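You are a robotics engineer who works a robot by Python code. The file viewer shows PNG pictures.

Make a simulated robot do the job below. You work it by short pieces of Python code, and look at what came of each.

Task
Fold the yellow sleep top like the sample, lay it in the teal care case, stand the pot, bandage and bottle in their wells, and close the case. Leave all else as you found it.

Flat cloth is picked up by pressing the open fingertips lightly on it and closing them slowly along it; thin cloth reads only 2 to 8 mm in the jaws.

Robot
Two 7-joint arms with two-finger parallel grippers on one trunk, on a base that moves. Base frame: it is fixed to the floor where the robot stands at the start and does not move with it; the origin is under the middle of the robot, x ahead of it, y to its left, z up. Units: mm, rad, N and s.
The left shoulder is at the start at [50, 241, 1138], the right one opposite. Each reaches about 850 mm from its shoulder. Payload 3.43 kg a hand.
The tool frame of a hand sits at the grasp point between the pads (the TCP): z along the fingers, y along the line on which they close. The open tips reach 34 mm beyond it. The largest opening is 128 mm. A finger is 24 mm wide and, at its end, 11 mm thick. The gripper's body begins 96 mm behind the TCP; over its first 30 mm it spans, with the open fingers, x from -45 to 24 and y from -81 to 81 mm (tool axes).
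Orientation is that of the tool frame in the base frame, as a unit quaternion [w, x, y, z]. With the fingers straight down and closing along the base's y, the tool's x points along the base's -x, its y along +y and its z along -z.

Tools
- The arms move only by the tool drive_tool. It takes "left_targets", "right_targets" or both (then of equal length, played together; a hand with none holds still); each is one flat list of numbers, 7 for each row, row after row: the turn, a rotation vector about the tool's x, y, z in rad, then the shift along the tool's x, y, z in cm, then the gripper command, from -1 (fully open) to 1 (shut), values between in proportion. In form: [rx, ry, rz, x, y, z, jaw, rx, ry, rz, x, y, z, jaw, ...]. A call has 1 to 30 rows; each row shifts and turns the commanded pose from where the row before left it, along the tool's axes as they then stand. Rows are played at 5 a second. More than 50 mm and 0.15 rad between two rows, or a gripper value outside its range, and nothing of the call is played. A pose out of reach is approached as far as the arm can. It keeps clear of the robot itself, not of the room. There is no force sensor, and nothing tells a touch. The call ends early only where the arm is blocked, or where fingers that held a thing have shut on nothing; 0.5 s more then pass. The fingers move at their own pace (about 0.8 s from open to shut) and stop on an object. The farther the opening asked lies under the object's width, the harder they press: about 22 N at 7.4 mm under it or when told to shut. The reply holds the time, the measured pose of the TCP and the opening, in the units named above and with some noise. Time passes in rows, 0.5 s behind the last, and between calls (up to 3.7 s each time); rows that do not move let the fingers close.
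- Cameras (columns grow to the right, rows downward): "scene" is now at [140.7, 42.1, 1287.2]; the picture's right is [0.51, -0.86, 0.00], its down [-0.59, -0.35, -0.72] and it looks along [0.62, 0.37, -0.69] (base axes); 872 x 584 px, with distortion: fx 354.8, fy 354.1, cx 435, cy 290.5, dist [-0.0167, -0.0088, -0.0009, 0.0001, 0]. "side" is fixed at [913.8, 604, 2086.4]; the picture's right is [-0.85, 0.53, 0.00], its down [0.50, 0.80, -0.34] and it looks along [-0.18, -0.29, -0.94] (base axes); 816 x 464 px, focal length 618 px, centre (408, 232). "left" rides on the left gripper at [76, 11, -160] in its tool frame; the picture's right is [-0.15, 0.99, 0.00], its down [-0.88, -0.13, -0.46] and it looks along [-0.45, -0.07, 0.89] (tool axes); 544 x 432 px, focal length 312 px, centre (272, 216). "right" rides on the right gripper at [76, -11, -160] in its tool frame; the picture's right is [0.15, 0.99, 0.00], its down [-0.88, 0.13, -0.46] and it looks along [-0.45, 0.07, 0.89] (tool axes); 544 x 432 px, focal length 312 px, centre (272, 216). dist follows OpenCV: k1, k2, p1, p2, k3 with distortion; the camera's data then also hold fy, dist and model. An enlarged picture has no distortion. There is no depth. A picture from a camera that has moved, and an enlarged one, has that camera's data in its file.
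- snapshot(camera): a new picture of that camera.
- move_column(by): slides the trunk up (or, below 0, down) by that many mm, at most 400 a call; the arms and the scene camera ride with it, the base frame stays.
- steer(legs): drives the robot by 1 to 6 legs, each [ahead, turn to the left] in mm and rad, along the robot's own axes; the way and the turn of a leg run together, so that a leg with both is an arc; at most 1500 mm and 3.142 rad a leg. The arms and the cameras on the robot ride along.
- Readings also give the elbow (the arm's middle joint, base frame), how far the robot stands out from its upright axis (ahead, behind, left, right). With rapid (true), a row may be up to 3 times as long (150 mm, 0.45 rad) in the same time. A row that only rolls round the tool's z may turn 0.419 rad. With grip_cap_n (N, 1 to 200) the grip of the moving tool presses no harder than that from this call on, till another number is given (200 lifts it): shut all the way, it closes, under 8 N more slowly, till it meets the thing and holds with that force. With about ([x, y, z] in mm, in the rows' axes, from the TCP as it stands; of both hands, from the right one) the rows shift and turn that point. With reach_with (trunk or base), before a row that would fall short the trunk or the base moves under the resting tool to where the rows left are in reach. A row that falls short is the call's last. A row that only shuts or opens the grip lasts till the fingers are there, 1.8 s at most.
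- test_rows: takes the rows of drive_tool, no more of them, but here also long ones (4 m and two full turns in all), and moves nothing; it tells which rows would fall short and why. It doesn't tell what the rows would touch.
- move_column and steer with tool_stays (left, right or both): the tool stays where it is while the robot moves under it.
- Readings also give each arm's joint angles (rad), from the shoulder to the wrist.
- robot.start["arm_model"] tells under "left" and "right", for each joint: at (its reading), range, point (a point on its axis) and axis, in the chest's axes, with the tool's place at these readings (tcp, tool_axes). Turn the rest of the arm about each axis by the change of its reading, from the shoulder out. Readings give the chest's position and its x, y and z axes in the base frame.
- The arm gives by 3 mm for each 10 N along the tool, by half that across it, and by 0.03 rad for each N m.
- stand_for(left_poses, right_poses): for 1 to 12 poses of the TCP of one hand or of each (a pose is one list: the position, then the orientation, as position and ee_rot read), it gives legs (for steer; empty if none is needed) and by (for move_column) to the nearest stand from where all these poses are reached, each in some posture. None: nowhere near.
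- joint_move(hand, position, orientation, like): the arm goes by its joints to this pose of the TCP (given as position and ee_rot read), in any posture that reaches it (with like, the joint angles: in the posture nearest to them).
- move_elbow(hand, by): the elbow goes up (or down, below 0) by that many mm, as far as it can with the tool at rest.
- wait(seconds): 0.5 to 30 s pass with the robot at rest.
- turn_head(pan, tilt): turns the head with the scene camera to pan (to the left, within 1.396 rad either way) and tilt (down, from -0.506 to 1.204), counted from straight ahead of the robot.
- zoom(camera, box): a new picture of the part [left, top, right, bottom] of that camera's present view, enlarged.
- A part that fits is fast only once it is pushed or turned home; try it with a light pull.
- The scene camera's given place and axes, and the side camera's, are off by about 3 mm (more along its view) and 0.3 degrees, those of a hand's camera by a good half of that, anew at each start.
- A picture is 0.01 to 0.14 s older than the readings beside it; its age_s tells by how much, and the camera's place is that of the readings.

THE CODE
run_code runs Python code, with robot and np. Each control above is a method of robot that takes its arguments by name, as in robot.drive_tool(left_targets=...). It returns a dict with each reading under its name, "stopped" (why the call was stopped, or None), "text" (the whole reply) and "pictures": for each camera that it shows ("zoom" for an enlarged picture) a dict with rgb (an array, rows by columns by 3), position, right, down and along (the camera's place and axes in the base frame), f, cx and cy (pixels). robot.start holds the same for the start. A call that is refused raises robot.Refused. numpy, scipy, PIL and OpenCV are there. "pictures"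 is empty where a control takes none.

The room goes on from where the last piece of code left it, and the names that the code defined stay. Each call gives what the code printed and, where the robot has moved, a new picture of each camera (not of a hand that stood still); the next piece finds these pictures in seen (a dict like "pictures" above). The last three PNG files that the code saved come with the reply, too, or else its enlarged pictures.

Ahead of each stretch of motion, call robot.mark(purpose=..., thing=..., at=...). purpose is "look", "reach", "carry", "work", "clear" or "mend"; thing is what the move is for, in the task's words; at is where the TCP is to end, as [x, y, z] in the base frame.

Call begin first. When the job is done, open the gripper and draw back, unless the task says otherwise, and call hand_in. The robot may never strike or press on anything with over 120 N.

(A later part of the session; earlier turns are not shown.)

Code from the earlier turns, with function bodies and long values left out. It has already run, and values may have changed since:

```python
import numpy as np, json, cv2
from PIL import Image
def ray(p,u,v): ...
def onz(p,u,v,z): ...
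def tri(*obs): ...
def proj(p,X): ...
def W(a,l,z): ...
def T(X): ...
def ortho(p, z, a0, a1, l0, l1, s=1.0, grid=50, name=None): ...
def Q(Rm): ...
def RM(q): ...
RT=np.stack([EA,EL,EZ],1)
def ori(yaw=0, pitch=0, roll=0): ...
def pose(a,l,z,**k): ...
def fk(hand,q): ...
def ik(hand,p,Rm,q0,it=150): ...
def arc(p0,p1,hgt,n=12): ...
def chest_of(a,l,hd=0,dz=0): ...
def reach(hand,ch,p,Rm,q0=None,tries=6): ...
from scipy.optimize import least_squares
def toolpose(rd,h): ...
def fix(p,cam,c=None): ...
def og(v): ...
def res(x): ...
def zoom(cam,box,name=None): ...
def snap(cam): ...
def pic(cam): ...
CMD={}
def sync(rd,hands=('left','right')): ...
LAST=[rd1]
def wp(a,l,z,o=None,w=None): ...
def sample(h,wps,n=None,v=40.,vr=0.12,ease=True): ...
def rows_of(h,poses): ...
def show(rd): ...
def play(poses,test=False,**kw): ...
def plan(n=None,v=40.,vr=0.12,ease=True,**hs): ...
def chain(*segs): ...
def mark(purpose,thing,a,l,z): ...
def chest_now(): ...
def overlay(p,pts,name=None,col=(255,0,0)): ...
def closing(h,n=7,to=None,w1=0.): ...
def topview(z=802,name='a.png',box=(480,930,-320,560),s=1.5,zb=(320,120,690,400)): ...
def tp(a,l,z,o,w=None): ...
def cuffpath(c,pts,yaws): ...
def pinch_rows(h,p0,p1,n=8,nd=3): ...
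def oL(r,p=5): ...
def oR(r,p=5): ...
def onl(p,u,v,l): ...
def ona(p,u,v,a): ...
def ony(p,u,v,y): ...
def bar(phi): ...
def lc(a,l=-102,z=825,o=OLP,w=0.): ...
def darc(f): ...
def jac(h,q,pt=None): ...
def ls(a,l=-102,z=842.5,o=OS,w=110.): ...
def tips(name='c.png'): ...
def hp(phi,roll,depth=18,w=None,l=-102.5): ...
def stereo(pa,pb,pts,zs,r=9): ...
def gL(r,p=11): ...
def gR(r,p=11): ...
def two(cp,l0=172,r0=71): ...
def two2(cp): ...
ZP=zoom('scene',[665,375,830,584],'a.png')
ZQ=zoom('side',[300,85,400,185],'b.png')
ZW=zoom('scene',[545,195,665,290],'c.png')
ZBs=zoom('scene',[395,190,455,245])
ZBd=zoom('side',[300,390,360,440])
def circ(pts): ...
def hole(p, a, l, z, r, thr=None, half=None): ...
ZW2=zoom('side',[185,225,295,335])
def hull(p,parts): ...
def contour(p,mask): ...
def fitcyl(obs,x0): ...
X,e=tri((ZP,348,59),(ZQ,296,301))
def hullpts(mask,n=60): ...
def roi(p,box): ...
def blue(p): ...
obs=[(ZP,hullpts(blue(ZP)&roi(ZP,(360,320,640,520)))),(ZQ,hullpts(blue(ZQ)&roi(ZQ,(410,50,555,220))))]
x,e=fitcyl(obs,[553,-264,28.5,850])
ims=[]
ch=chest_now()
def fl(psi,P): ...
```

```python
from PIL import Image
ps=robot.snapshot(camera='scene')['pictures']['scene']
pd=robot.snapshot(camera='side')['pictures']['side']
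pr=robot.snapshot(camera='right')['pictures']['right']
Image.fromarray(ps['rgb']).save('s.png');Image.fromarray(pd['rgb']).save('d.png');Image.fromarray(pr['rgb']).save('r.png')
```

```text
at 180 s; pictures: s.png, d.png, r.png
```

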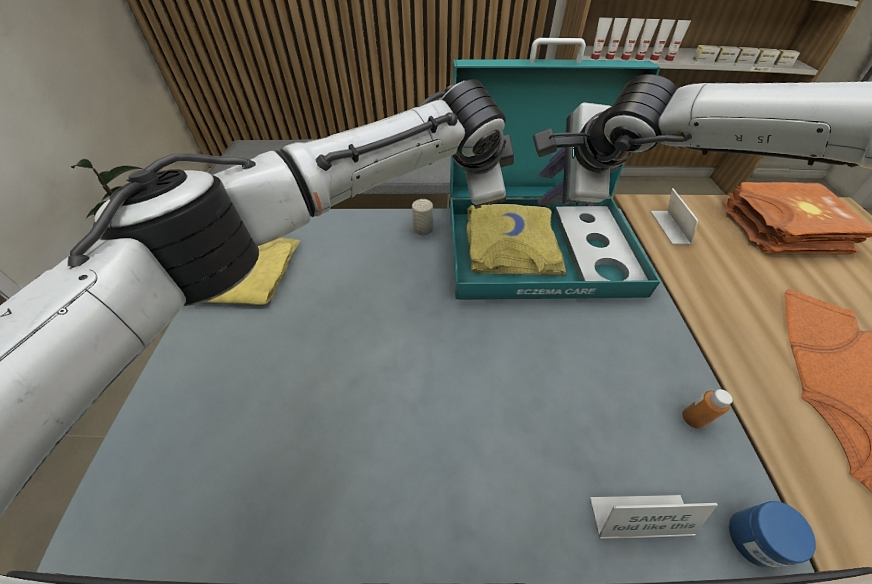

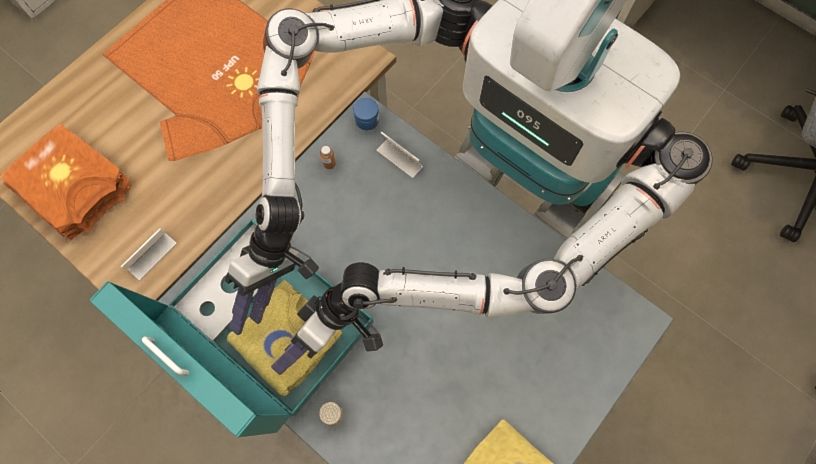

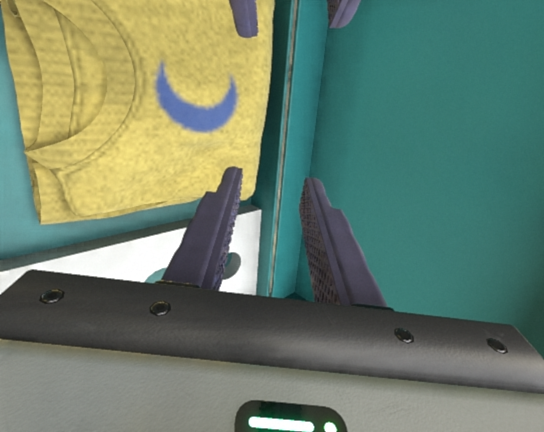

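```python
def gp(a,l,z,o,s=20,w=None):
    # waypoint: the point s mm beyond the TCP on the finger line lies at (a,l,z)
    return (W(a,l,z)-s*o[:,2],o,w)
oP=fl(90,22)
print(RT.T@CMD['right'][1]); print(RT.T@oP)
plA=plan(v=45,right=[wp(1010,-125,955,gR(36,2),50),wp(720,-245,965,ori(yaw=-90,pitch=-17,roll=10),80),gp(553,-262,900,oP,20,86)],
         left=[wp(1020,50,960,gL(38,15),38),wp(820,340,960,gL(22,5),38)])
play(plA,test=True)
pl2=plan(right=[wp(1010,-125,955,gR(36,2),50),wp(720,-245,965,ori(yaw=-90,pitch=-17,roll=10),80),gp(553,-262,900,oP,20,86),gp(553,-262,840.5,oP,20,86),gp(553,-262,900,oP,20,86),wp(750,-250,950,fl(45,22)),gp(959.5,-217.5,900,fl(0,22)),gp(959.5,-217.5,844,fl(0,22))])
play(pl2,test=True)
print(LAST['text'] if 'text' in LAST else LAST.keys())
```

```text
[[-0.   0.8  0.6]
 [ 1.  -0.1  0.1]
 [ 0.1  0.6 -0.8]]
[[ 0.   1.   0. ]
 [ 0.9 -0.   0.4]
 [ 0.4  0.  -0.9]]
TEST 16 every row is in reach
TEST 39 every row is in reach
Traceback (most recent call last):
  File "code92", line 11, in <module>
    print(LAST['text'] if 'text' in LAST else LAST.keys())
                                              ^^^^^^^^^
AttributeError: 'list' object has no attribute 'keys'
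at 180 s; pictures: scene, side
```

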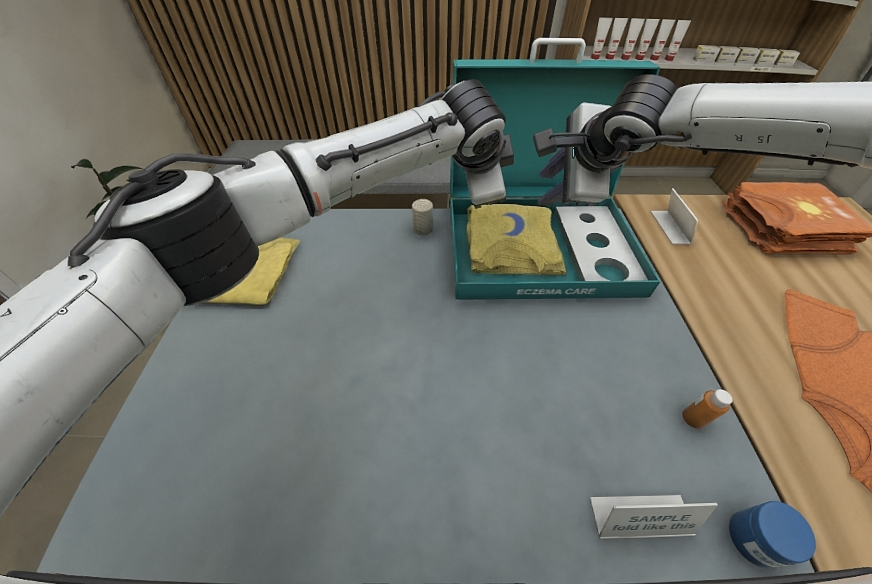

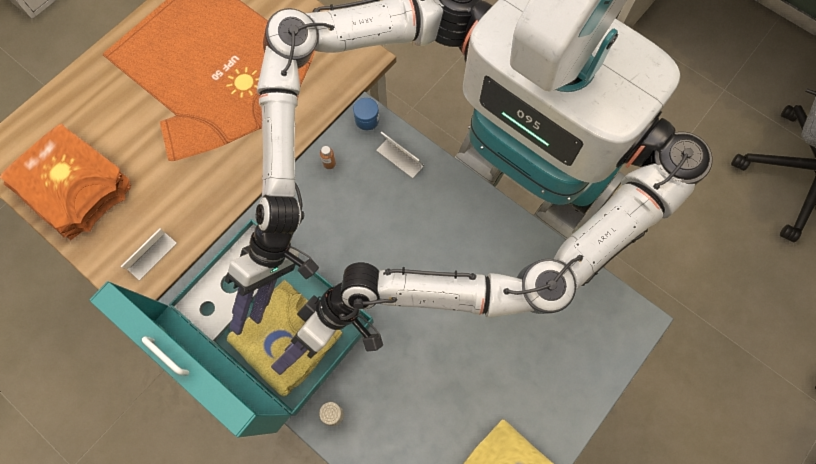

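```python
mark('reach','pot',553,-269,918)
rd=play(plA)
print(rd['text'])
```

```text
left [819.7 340.2 958.8] err [-0.3  0.2 -1.2] rot 0.003 open 38.3 q [1.48, 1.11, -1.34, 2.18, 1.34, -1.46, -0.49] elb [ 570.6  609.7 1130. ]
right [ 552.8 -269.8  917.6] err [-0.2 -0.3 -0.9] rot 0.004 open 85.6 q [2.0, 2.21, -1.82, 2.41, -1.29, 1.72, -1.28] elb [ 263.4 -402.2 1064. ]
t 183.7 chest [ 366.    99.6 1138.7]
time: 183.7
left_position: [668.1, 584.2, 958.8]
left_ee_rot: [0.147, 0.565, 0.802, 0.129]
left_opening: 38.3
left_joint angles: [1.485, 1.112, -1.335, 2.178, 1.337, -1.459, -0.49]
left_elbow: [346.0, 760.0, 1130.0]
right_position: [610.0, -79.1, 917.6]
right_ee_rot: [-0.154, 0.572, 0.797, 0.113]
right_opening: 85.6
right_joint angles: [1.998, 2.21, -1.822, 2.41, -1.292, 1.721, -1.276]
right_elbow: [378.0, -297.0, 1064.0]
left joints allow a turn about the tool's z of: [2.443, -3.491]
right joints allow a turn about the tool's z of: [4.363, -1.745]
trunk travel left (down, up): [-309.0, 92.0]
robot x, y, heading: [320.3, 211.4, 0.325]
stands out: [500.0, 280.0, 580.0, 560.0]
chest position: [315.0, 211.3, 1138.7]
chest axes: [[0.9477, 0.3191, 0.0001], [-0.3191, 0.9477, 0.0], [-0.0001, 0.0, 1.0]]
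head pan, tilt: [0.0, 0.85]
at 184 s; pictures: scene, right, left, side
```

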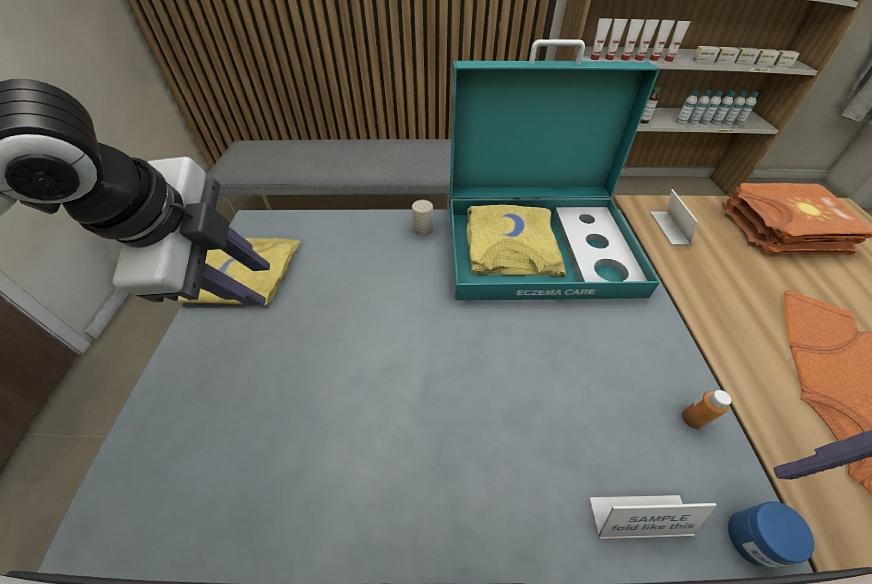

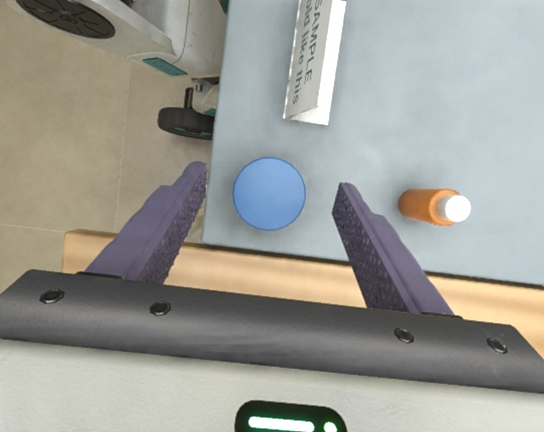

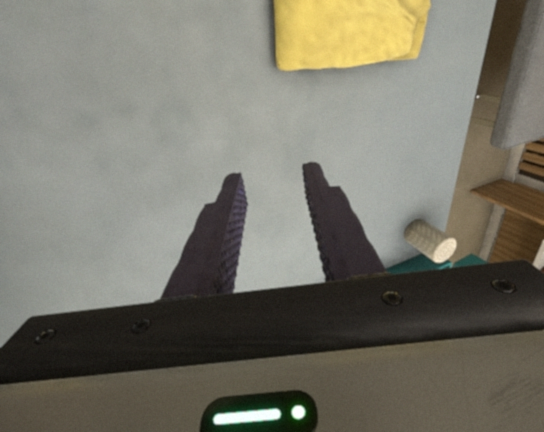

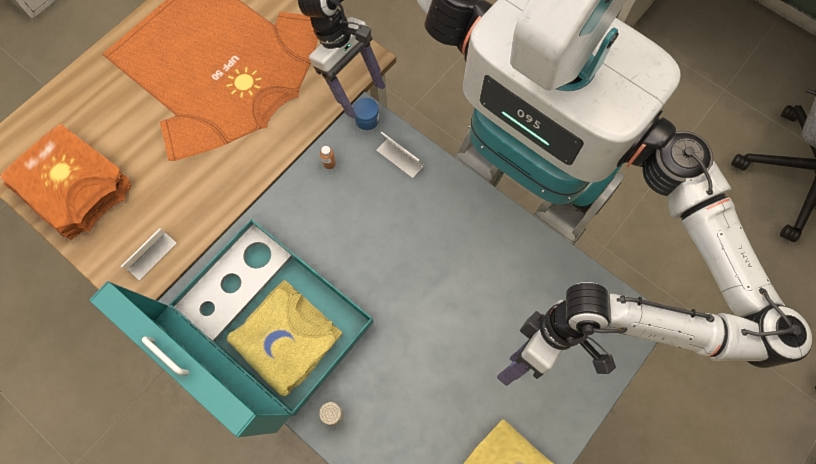

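```python
def edgefit(p,a,l,z,r,feat,sign=1,span=5,ths=None,mind=5):
    # fit a circle on plane z to the strongest radial step of feat(rgb); sign=+1: feat rises outward
    g=cv2.GaussianBlur(feat(p['rgb'].astype(np.float32)),(0,0),0.7);pts=[]
    for th in (np.linspace(0,2*np.pi,90,endpoint=False) if ths is None else ths):
        rr=np.arange(r-span,r+span,0.05);X=np.array([W(a+q*np.cos(th),l+q*np.sin(th),z) for q in rr]);uv=proj(p,X).astype(np.float32)
        if uv.min()<2 or uv[:,0].max()>g.shape[1]-3 or uv[:,1].max()>g.shape[0]-3: continue
        v=cv2.remap(g,uv[None,:,0],uv[None,:,1],cv2.INTER_LINEAR)[0]
        d=sign*(v[20:]-v[:-20]);k=int(d.argmax())
        if d[k]>mind: pts.append((a+rr[k+10]*np.cos(th),l+rr[k+10]*np.sin(th)))
    pts=np.array(pts)
    for _ in range(3):
        c,r2,e=circ(pts);pts=pts[e<max(0.4,2.5*np.median(e))]
    return c.round(2).tolist(),round(2*r2,2),len(pts),round(float(np.median(e)),2)
pr0=pic('right');rd0=rd
blue=lambda x:x[...,2]-x[...,0]
pz=zoom('right',[210,140,330,250],'z1.png')
for z in (848,852,856): print(z,edgefit(pr0,553,-262,z,28.5,blue,-1),edgefit(pz,553,-262,z,28.5,blue,-1,mind=3))
print(T(pr0['position']))
pzb=zoom('right',[380,165,490,250],'z2.png')
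pzs=zoom('scene',[665,375,830,584],'z3.png')
print(T(onz(pr0,457.5,208,866)))
```

```text
848 ([554.43, -261.16], np.float64(57.29), 89, 0.11) ([554.75, -261.51], np.float64(57.31), 90, 0.06)
852 ([554.2, -261.12], np.float64(56.39), 89, 0.08) ([554.52, -261.44], np.float64(56.37), 90, 0.07)
856 ([553.97, -261.09], np.float64(55.43), 90, 0.09) ([554.29, -261.38], np.float64(55.45), 90, 0.06)
[ 540.6 -257.7 1092.7]
[ 696.6 -252.7  866. ]
at 184 s; pictures: z1.png, z2.png, z3.png
```

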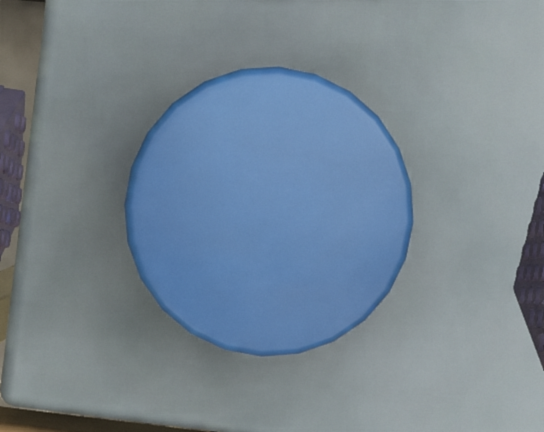

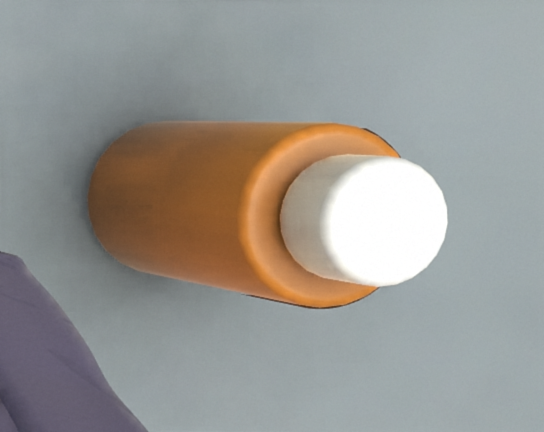

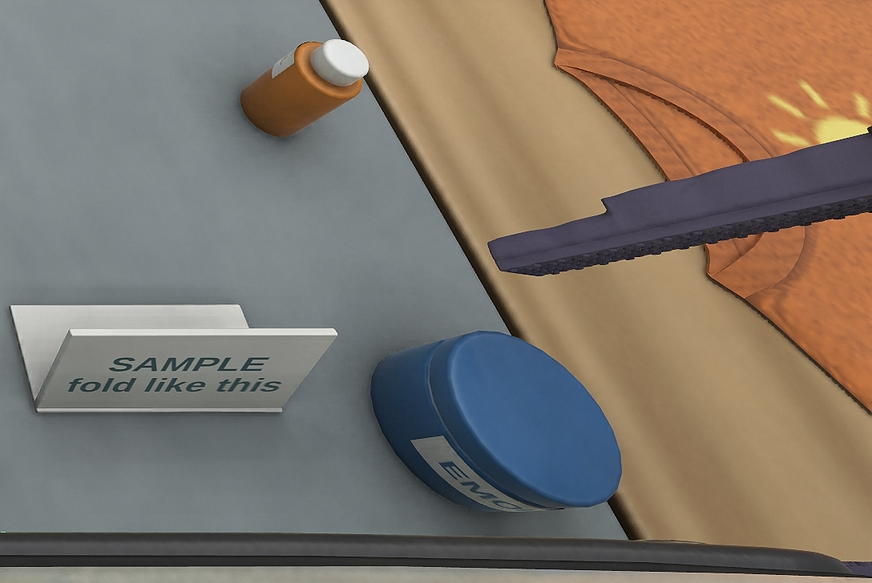

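```python
mark('reach','pot',554.2,-268.8,859.5)
pl=chain(dict(n=5,right=[gp(554.2,-261.3,841,oP,20,72)]))
pl['right'].append((pl['right'][-1][0],oP,0.))
rd=play(pl,grip_cap_n=15)
prG=snap('right');rdG=rd
print(edgefit(prG,554.2,-261.3,851,28.3,blue,-1))
```

```text
left [819.9 340.2 958.8] err [-0.1  0.2 -1.2] rot 0.003 open 38.3 q [1.49, 1.11, -1.33, 2.18, 1.34, -1.46, -0.49] elb [ 571.5  609.4 1129. ]
right [ 554.  -269.2  858.2] err [-0.2 -0.4 -1.3] rot 0.004 open 57.4 q [1.94, 2.22, -2.03, 2.38, -1.46, 1.55, -1.37] elb [ 257. -399. 1066.]
t 186.2 chest [ 366.1   99.6 1137. ]
([554.28, -261.28], np.float64(56.34), 90, 0.08)
at 186 s; pictures: scene, right, side
```

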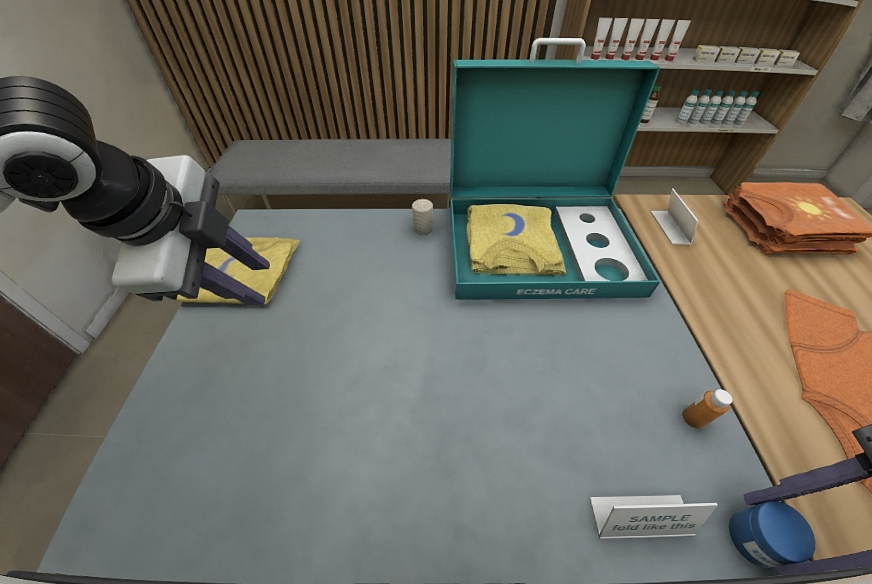

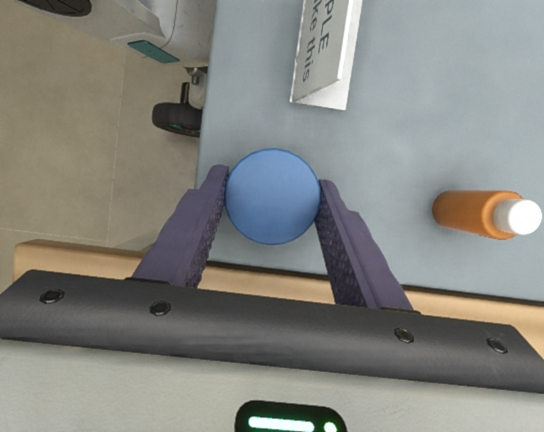

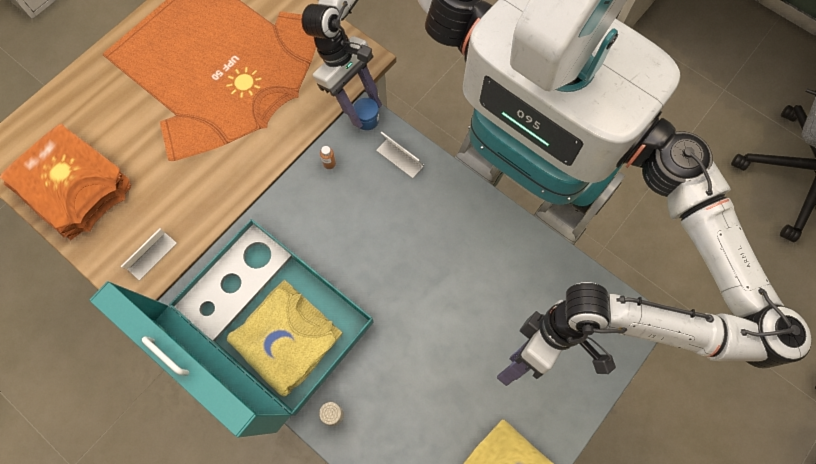

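```python
oW=fl(0,22)
mark('carry','pot',872,-217.5,935)
pl=plan(v=42,right=[gp(560,-260,895,oP,20,0),gp(610,-250,935,fl(78,22),20,0),gp(750,-230,938,fl(35,22),20,0),gp(880,-217.5,915,oW,20,0)])
rd=play(pl)
prA=snap('right');rdA=rd
```

```text
left [820.  339.8 959.3] err [-0.  -0.2 -0.7] rot 0.003 open 38.3 q [1.49, 1.11, -1.33, 2.18, 1.34, -1.46, -0.49] elb [ 571.5  609.4 1130. ]
right [ 873.2 -217.9  933.1] err [ 0.6 -0.4 -0.4] rot 0.006 open 57.4 q [1.87, 1.14, -1.88, 1.95, -1.76, 1.22, 0.84] elb [ 557.7 -414.8 1175. ]
t 190.4 chest [ 366.    99.5 1137.8]
at 190 s; pictures: scene, right, side
```

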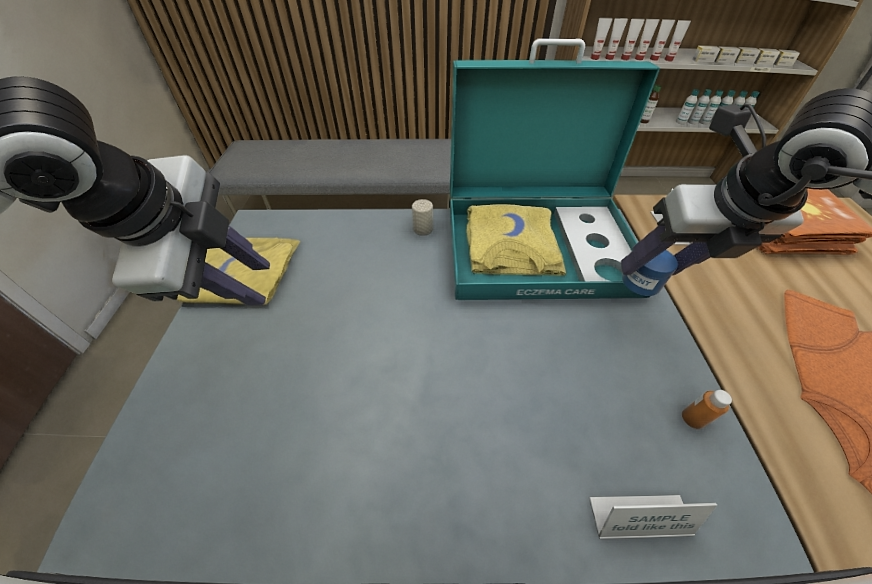

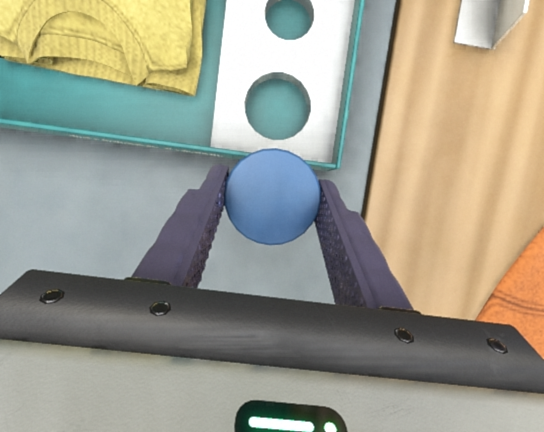

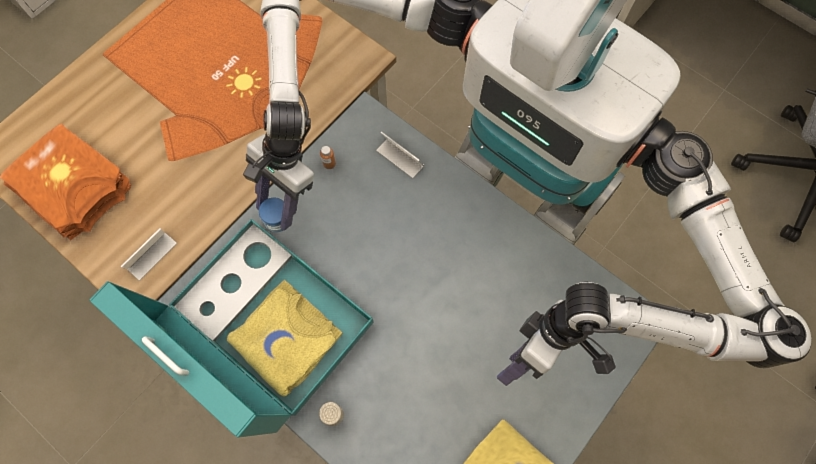

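```python
red=lambda x:x[...,0]
pz=zoom('right',[200,0,360,160],'z1.png')
for z in (818,821,824):
    print(z,edgefit(prA,959.5,-217.5,z,30,red,1),edgefit(pz,959.5,-217.5,z,30,red,1,mind=4),edgefit(pz,1039.5,-216.5,z,22,red,1,mind=4))
pz2=zoom('right',[210,140,330,250],'z2.png')
for z in (923,926):
    print('pot',edgefit(prA,880,-217.5,z,28.5,blue,-1),edgefit(pz2,880,-217.5,z,28.5,blue,-1,mind=3))
print(T(prA['position']))
pzd=zoom('side',[185,170,325,335],'z3.png')
for z in (818,821,824): print('side',z,hole(pzd,959.5,-217.5,z,30),hole(pzd,1039.5,-216.5,z,22),hole(pzd,1109.5,-216,z,16))
```

```text
818 ([962.43, -218.56], np.float64(60.02), 86, 0.13) ([962.23, -218.91], np.float64(60.28), 90, 0.09) ([1042.85, -218.28], np.float64(44.33), 61, 0.09)
821 ([961.62, -218.47], np.float64(59.4), 87, 0.11) ([961.43, -218.8], np.float64(59.66), 90, 0.08) ([1041.2, -218.19], np.float64(43.84), 59, 0.09)
824 ([960.79, -218.4], np.float64(58.84), 85, 0.13) ([960.62, -218.68], np.float64(59.02), 90, 0.09) ([1039.59, -218.07], np.float64(43.4), 57, 0.08)
pot ([881.89, -218.83], np.float64(57.12), 82, 0.13) ([881.64, -219.04], np.float64(57.13), 74, 0.09)
pot ([882.0, -218.6], np.float64(56.29), 70, 0.12) ([881.7, -218.85], np.float64(56.2), 73, 0.08)
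[ 884.8 -207.6 1108.4]
side 818 ([960.0, -218.2], np.float64(60.1), 45) ([1039.9, -217.5], np.float64(44.2), 34) ([1110.0, -217.0], np.float64(32.4), 29)
side 821 ([960.2, -217.1], np.float64(60.0), 43) ([1040.0, -216.4], np.float64(44.1), 37) ([1109.8, -215.8], np.float64(32.3), 30)
side 824 ([960.5, -215.8], np.float64(59.8), 51) ([1040.0, -215.2], np.float64(44.0), 34) ([1109.7, -214.6], np.float64(32.2), 32)
at 190 s; pictures: z1.png, z2.png, z3.png
```

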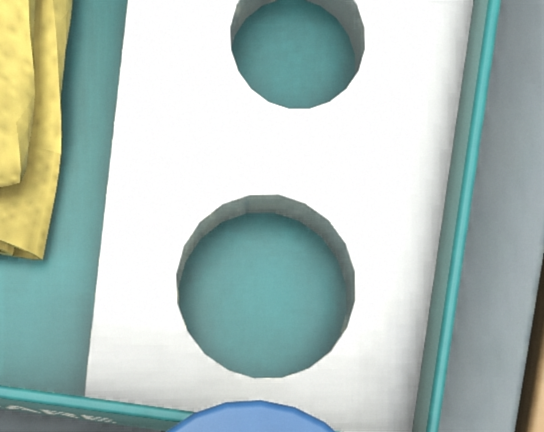

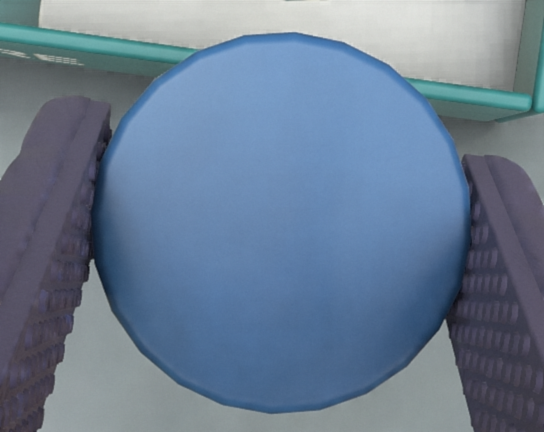

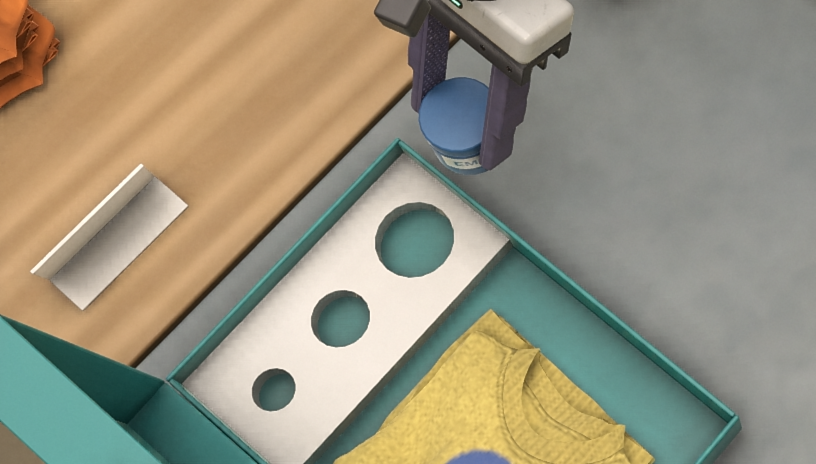

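```python
mark('carry','pot',952.8,-217.5,862)
pl=plan(n=7,right=[gp(925,-217.4,912,oW,20,0),gp(956,-217.4,896,oW,20,0),gp(960.0,-217.4,868,oW,20,0)])
rd=play(pl)
def avgpose(h,n=8):
    return None
prB=snap('right')
print(edgefit(prB,960.5,-217.5,877,28.5,blue,-1))
pz=zoom('right',[200,0,360,160],'z1.png')
for z in (818,820,822): print(z,edgefit(pz,1040,-216.5,z,22,red,1,mind=4))
pzd=zoom('side',[205,195,305,295],'z2.png')
pzs=zoom('scene',[560,215,680,305],'z3.png')
```

```text
left [820.1 340.  959.2] err [ 0.1 -0.  -0.8] rot 0.003 open 38.3 q [1.49, 1.11, -1.33, 2.18, 1.34, -1.46, -0.49] elb [ 571.5  609.4 1129. ]
right [ 952.8 -217.8  885.6] err [ 0.3 -0.4 -0.9] rot 0.006 open 57.4 q [1.74, 0.93, -1.91, 1.59, -1.73, 1.06, 0.73] elb [ 615.4 -378.3 1164. ]
t 192.3 chest [ 366.2   99.6 1137.6]
([961.49, -218.85], np.float64(56.57), 83, 0.08)
818 ([1041.96, -217.85], np.float64(44.46), 90, 0.07)
820 ([1041.31, -217.77], np.float64(44.1), 90, 0.07)
822 ([1040.69, -217.7], np.float64(43.73), 90, 0.07)
at 192 s; pictures: scene, right, side, z1.png, z2.png, z3.png
```

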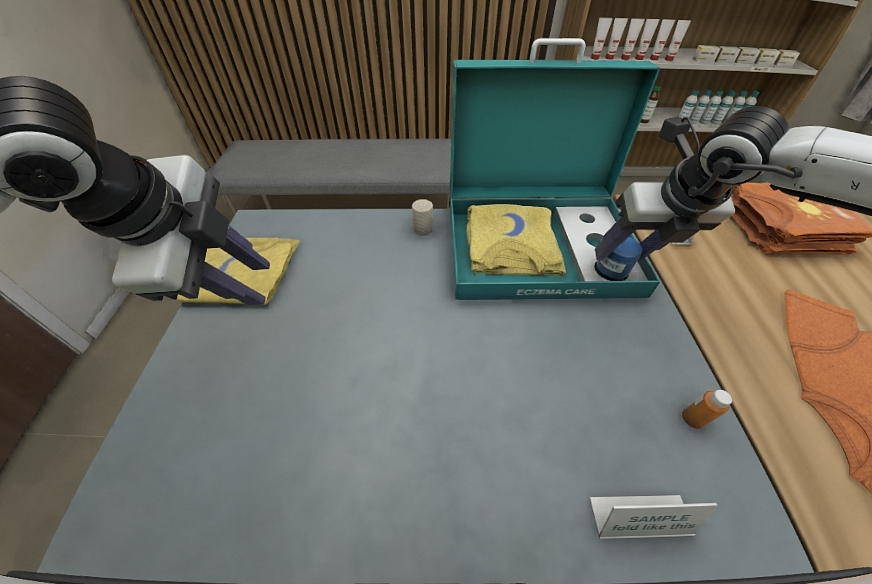

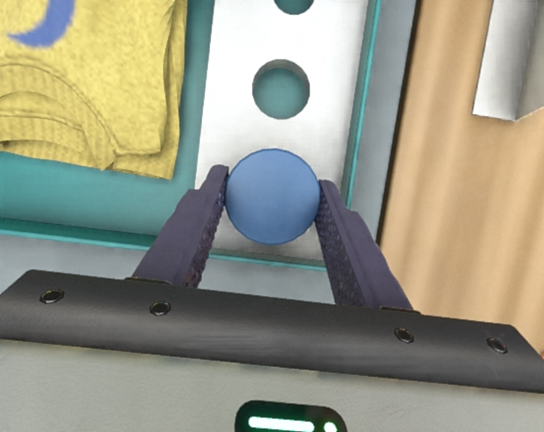

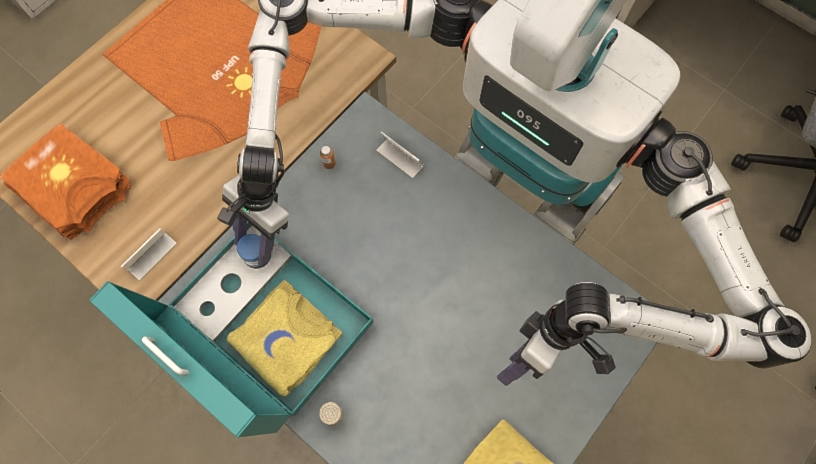

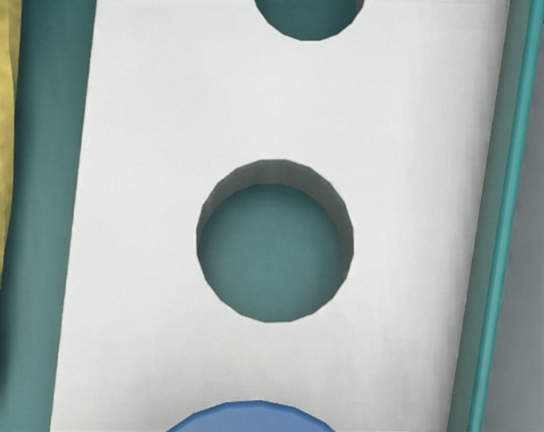

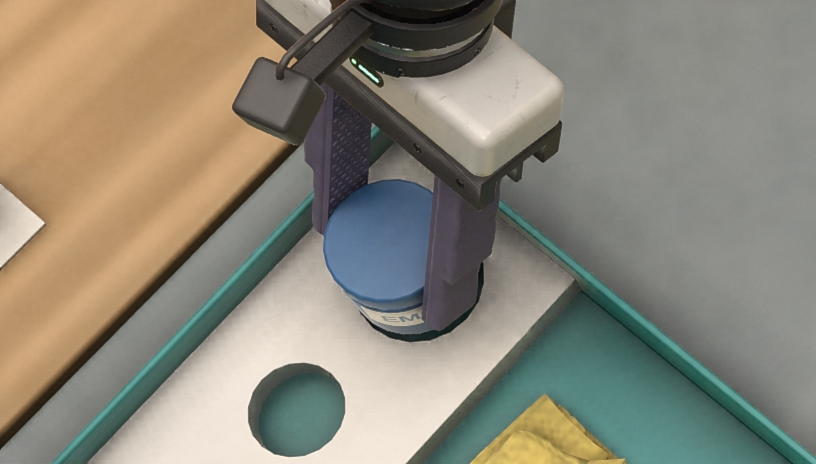

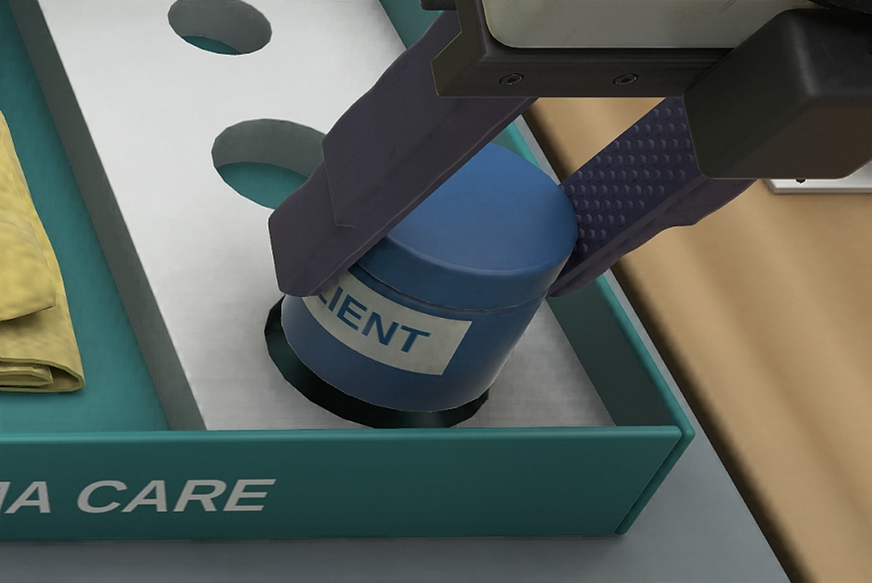

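```python
mark('carry','pot',952.6,-217.1,863)
pl=plan(n=7,right=[gp(960.1,-217.1,862,oW,20,0),gp(960.1,-217.1,844.3,oW,20,0)])
rd=play(pl)
prB=snap('right')
print(edgefit(prB,960.5,-217.5,853,28.5,blue,-1))
pzd=zoom('side',[205,195,305,295],'z2.png')
pzs=zoom('scene',[560,215,680,305],'z3.png')
```

```text
left [820.  340.2 959.3] err [-0.   0.2 -0.7] rot 0.003 open 38.3 q [1.49, 1.11, -1.33, 2.18, 1.34, -1.46, -0.49] elb [ 571.5  609.4 1129. ]
right [ 952.8 -218.3  862.2] err [ 0.2 -1.2 -0.6] rot 0.005 open 57.4 q [1.69, 0.92, -1.92, 1.58, -1.76, 1.02, 0.74] elb [ 618.3 -376.1 1154. ]
t 194.0 chest [ 366.    99.7 1137.6]
([961.35, -219.3], np.float64(56.83), 88, 0.11)
at 194 s; pictures: scene, right, side, z2.png, z3.png
```

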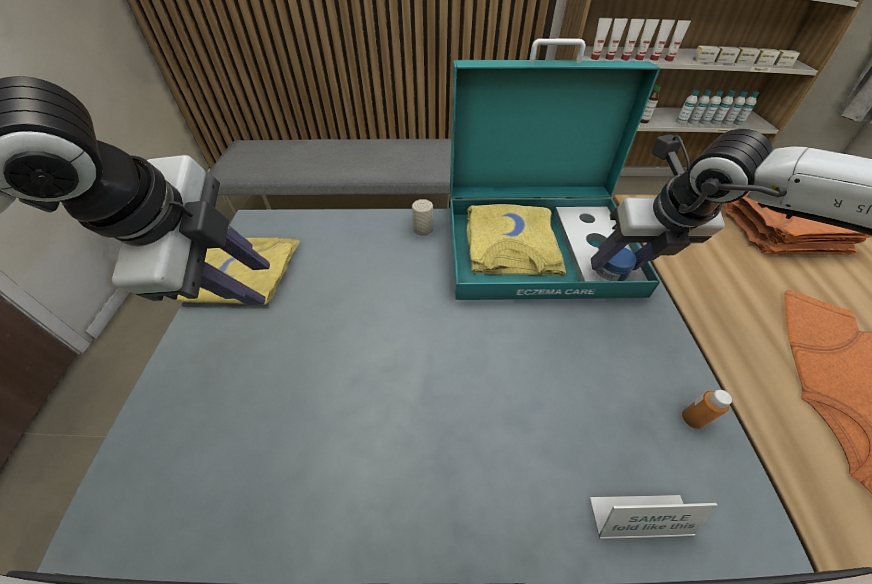

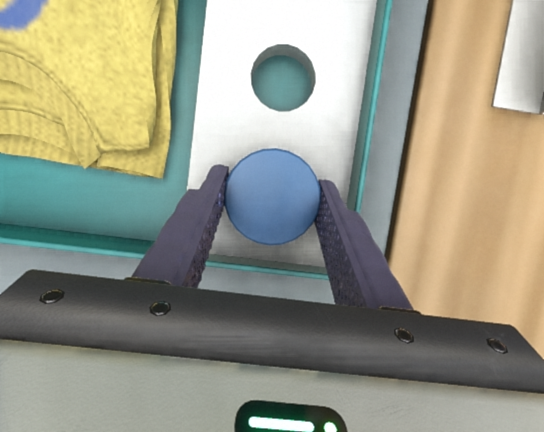

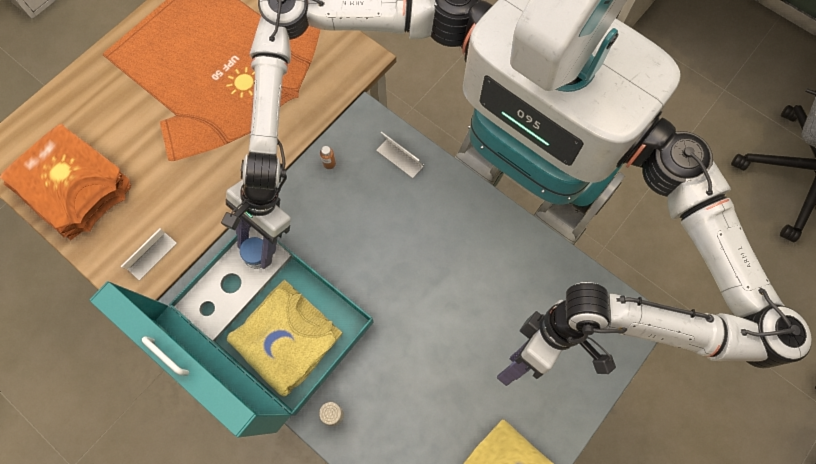

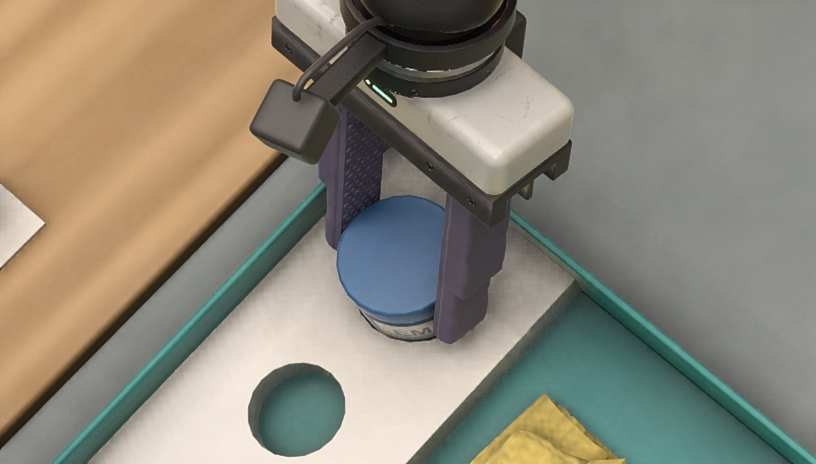

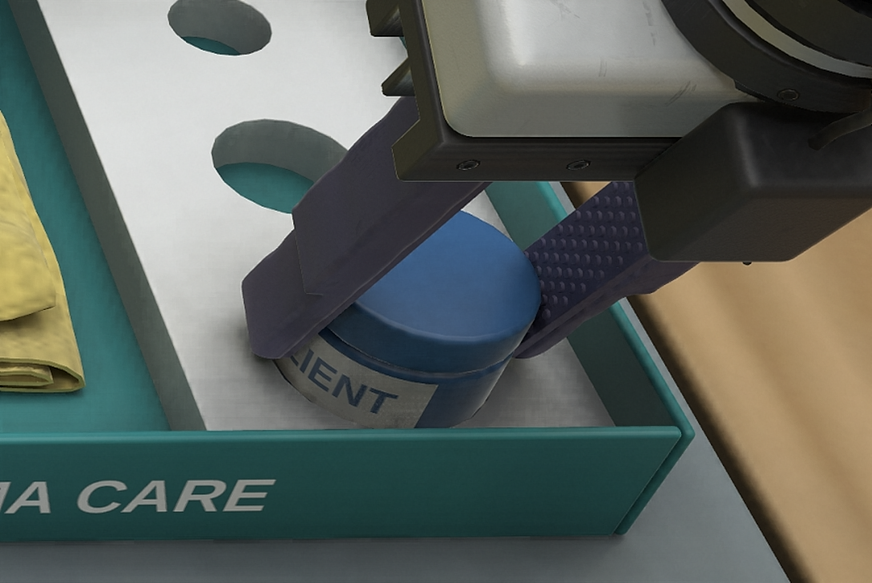

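```python
oB=fl(20,35)
mark('clear','pot',952.6,-217.5,900)
plr=chain(dict(n=3,right=[gp(960.1,-217.1,844.3,oW,20,67)],ease=False))
plr['right']=[(p,o,67.) for p,o,w in plr['right']]
rd=play(plr)
mark('reach','bandage',1090.5,121.6,911)
pl=plan(v=42,right=[gp(959,-217,885,oW,20,67),gp(975,-170,920,fl(3,24),20,67),gp(1060,50,925,fl(16,33),20,66),gp(1101.3,125.5,895,oB,20,64)])
play(pl,test=True)
```

```text
left [820.1 340.1 959.2] err [ 0.1  0.1 -0.8] rot 0.003 open 38.3 q [1.49, 1.11, -1.33, 2.18, 1.34, -1.46, -0.49] elb [ 571.5  609.4 1129. ]
right [ 952.8 -218.3  862.2] err [ 0.2 -1.2 -0.6] rot 0.005 open 67.3 q [1.69, 0.92, -1.92, 1.58, -1.76, 1.02, 0.74] elb [ 618.3 -376.1 1154. ]
t 195.2 chest [ 366.1   99.6 1137.5]
TEST 13 every row is in reach
at 195 s; pictures: scene, right, side
```

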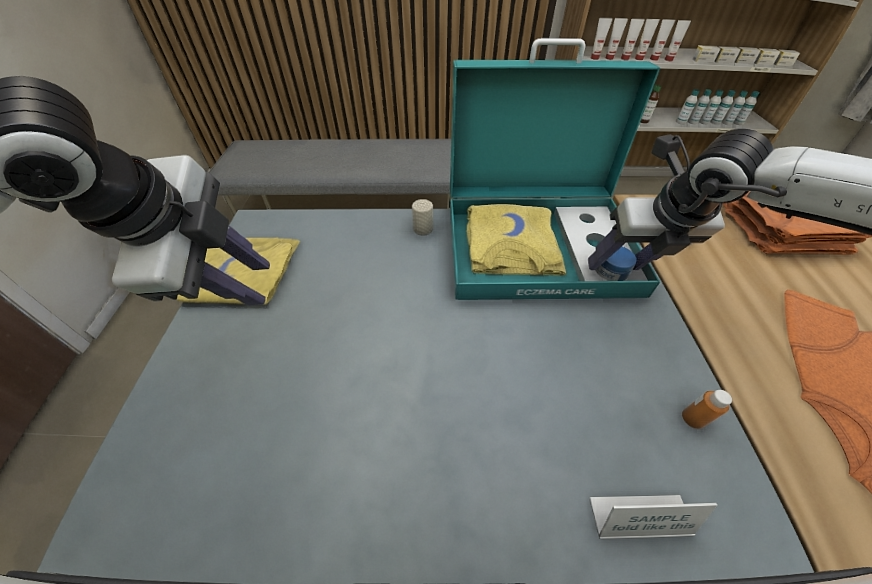

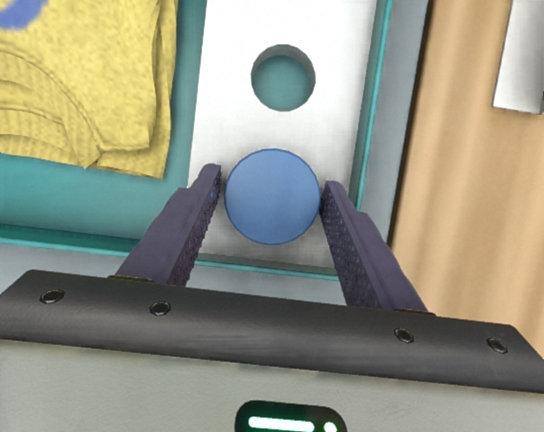

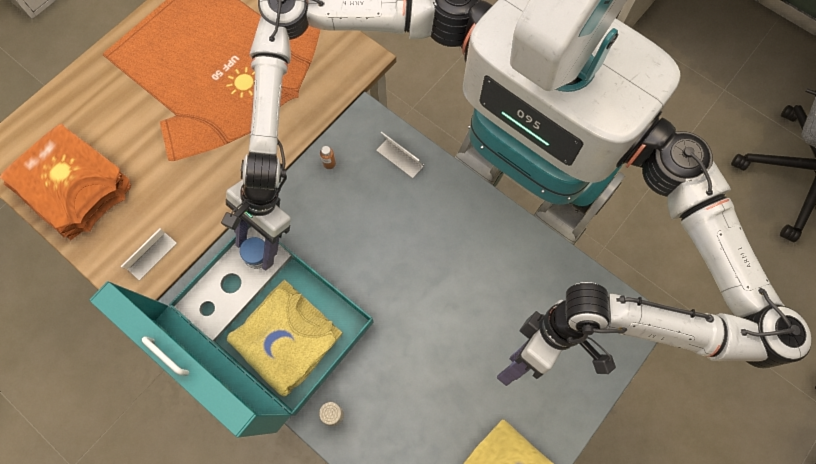

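```python
pl=plan(v=42,right=[gp(959.5,-217.4,890,oW,20,67),gp(975,-170,925,fl(3,24),20,67),gp(1060,50,925,fl(16,33),20,66),gp(1101.3,125.5,895,oB,20,64)])
for p,o,w in pl['right'][:4]: print(T(p+20*o[:,2]))
rd=play(pl)
prA=snap('right')
pz=zoom('right',[210,110,340,240],'z1.png')
```

```text
[ 959.8 -217.4  868.2]
[ 959.6 -217.2  892.2]
[ 966.6 -195.3  916.1]
[ 978.  -161.3  925.1]
left [820.1 339.8 959.4] err [ 0.1 -0.2 -0.6] rot 0.003 open 38.3 q [1.49, 1.11, -1.33, 2.18, 1.34, -1.46, -0.49] elb [ 571.5  609.4 1129. ]
right [1090.5  120.9  910.4] err [-0.  -0.7 -1. ] rot 0.003 open 64.5 q [1.57, -0.05, -1.74, 0.67, -1.7, 0.9, 0.47] elb [ 724.1 -105.8 1133. ]
t 198.3 chest [ 366.    99.4 1137.3]
at 198 s; pictures: scene, right, side, z1.png
```

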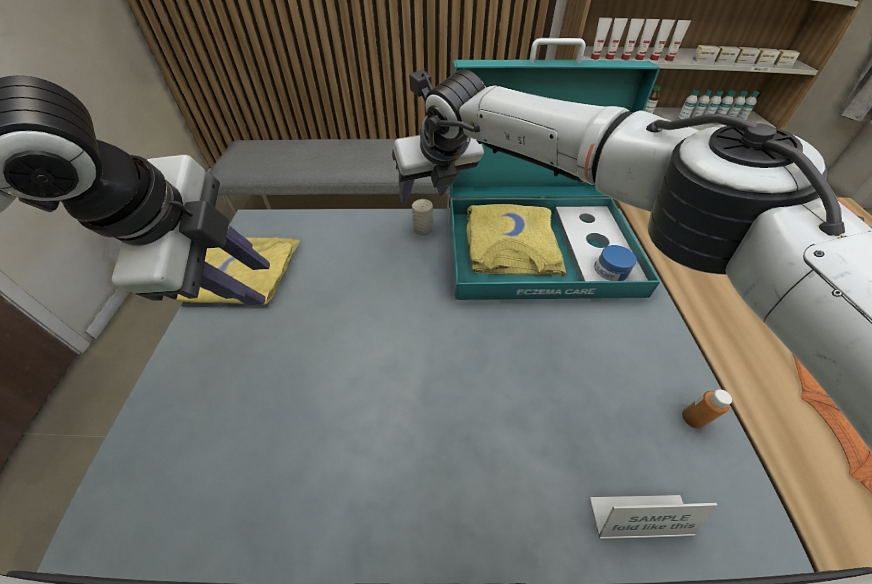

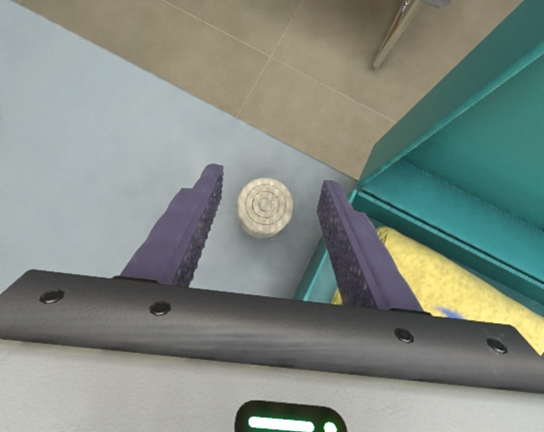

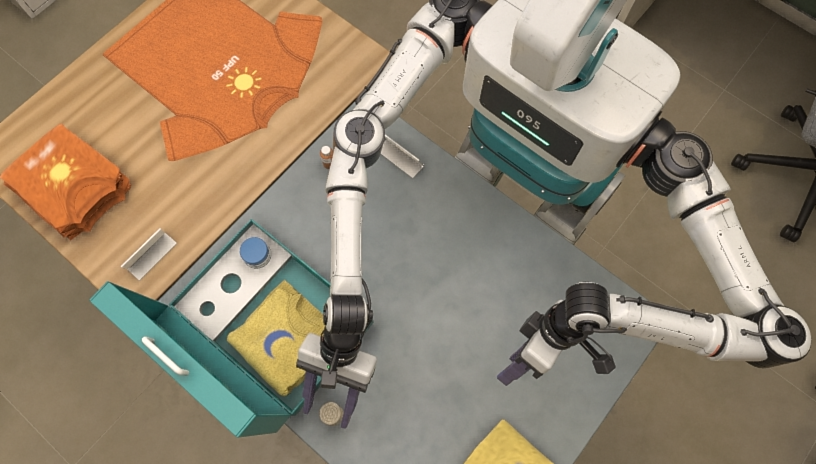

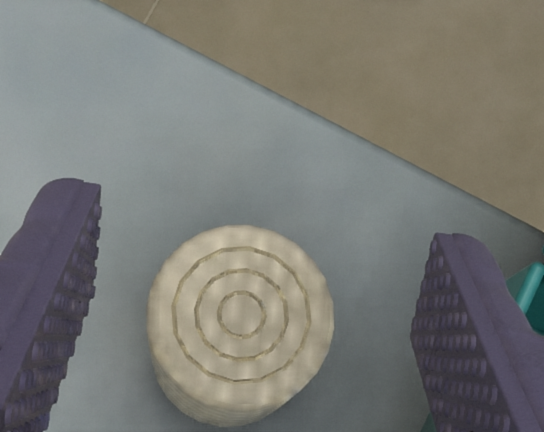

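```python
warm=lambda x:x[...,0]-x[...,2]
ths=np.radians(np.linspace(-95,115,70))
for z in (857,860,863): print(z,edgefit(pz,1101.3,125.5,z,20.7,warm,-1,ths=ths,mind=3), T(onz(pz,241.3,314,z)))
pzBand0=pz
```

```text
857 ([1102.77, 125.5], np.float64(41.73), 70, 0.05) [1103.3  125.5  857. ]
860 ([1102.2, 125.44], np.float64(41.17), 70, 0.04) [1102.7  125.5  860. ]
863 ([1101.64, 125.39], np.float64(40.62), 70, 0.04) [1102.1  125.4  863. ]
at 198 s; pictures: none, as the robot has not moved
```

```python
mark('reach','bandage',1090.8,122.4,863.4)
pl=chain(dict(n=5,right=[gp(1101.6,126.4,847,oB,20,56)]))
pl['right'].append((pl['right'][-1][0],oB,0.))
rd=play(pl,grip_cap_n=9)
prG=snap('right');rdG=rd
pz=zoom('right',[210,130,340,260],'z1.png')
for z in (857,860,863): print(z,edgefit(pz,1101.3,125.5,z,20.7,warm,-1,ths=np.radians(np.linspace(-50,90,70)),mind=3))
```

```text
left [820.1 340.1 959.2] err [ 0.1  0.1 -0.8] rot 0.003 open 38.3 q [1.49, 1.11, -1.33, 2.18, 1.34, -1.46, -0.49] elb [ 571.5  609.4 1129. ]
right [1091.1  121.5  862.9] err [ 0.3 -1.  -0.5] rot 0.003 open 41.1 q [1.48, -0.08, -1.77, 0.6, -1.73, 0.83, 0.46] elb [ 722.3  -95.7 1107. ]
t 201.1 chest [ 366.1   99.6 1137.3]
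857 ([1103.33, 124.6], np.float64(41.76), 70, 0.05)
860 ([1102.64, 124.57], np.float64(41.01), 70, 0.06)
863 ([1101.96, 124.53], np.float64(40.27), 70, 0.05)
at 201 s; pictures: scene, right, side, z1.png
```

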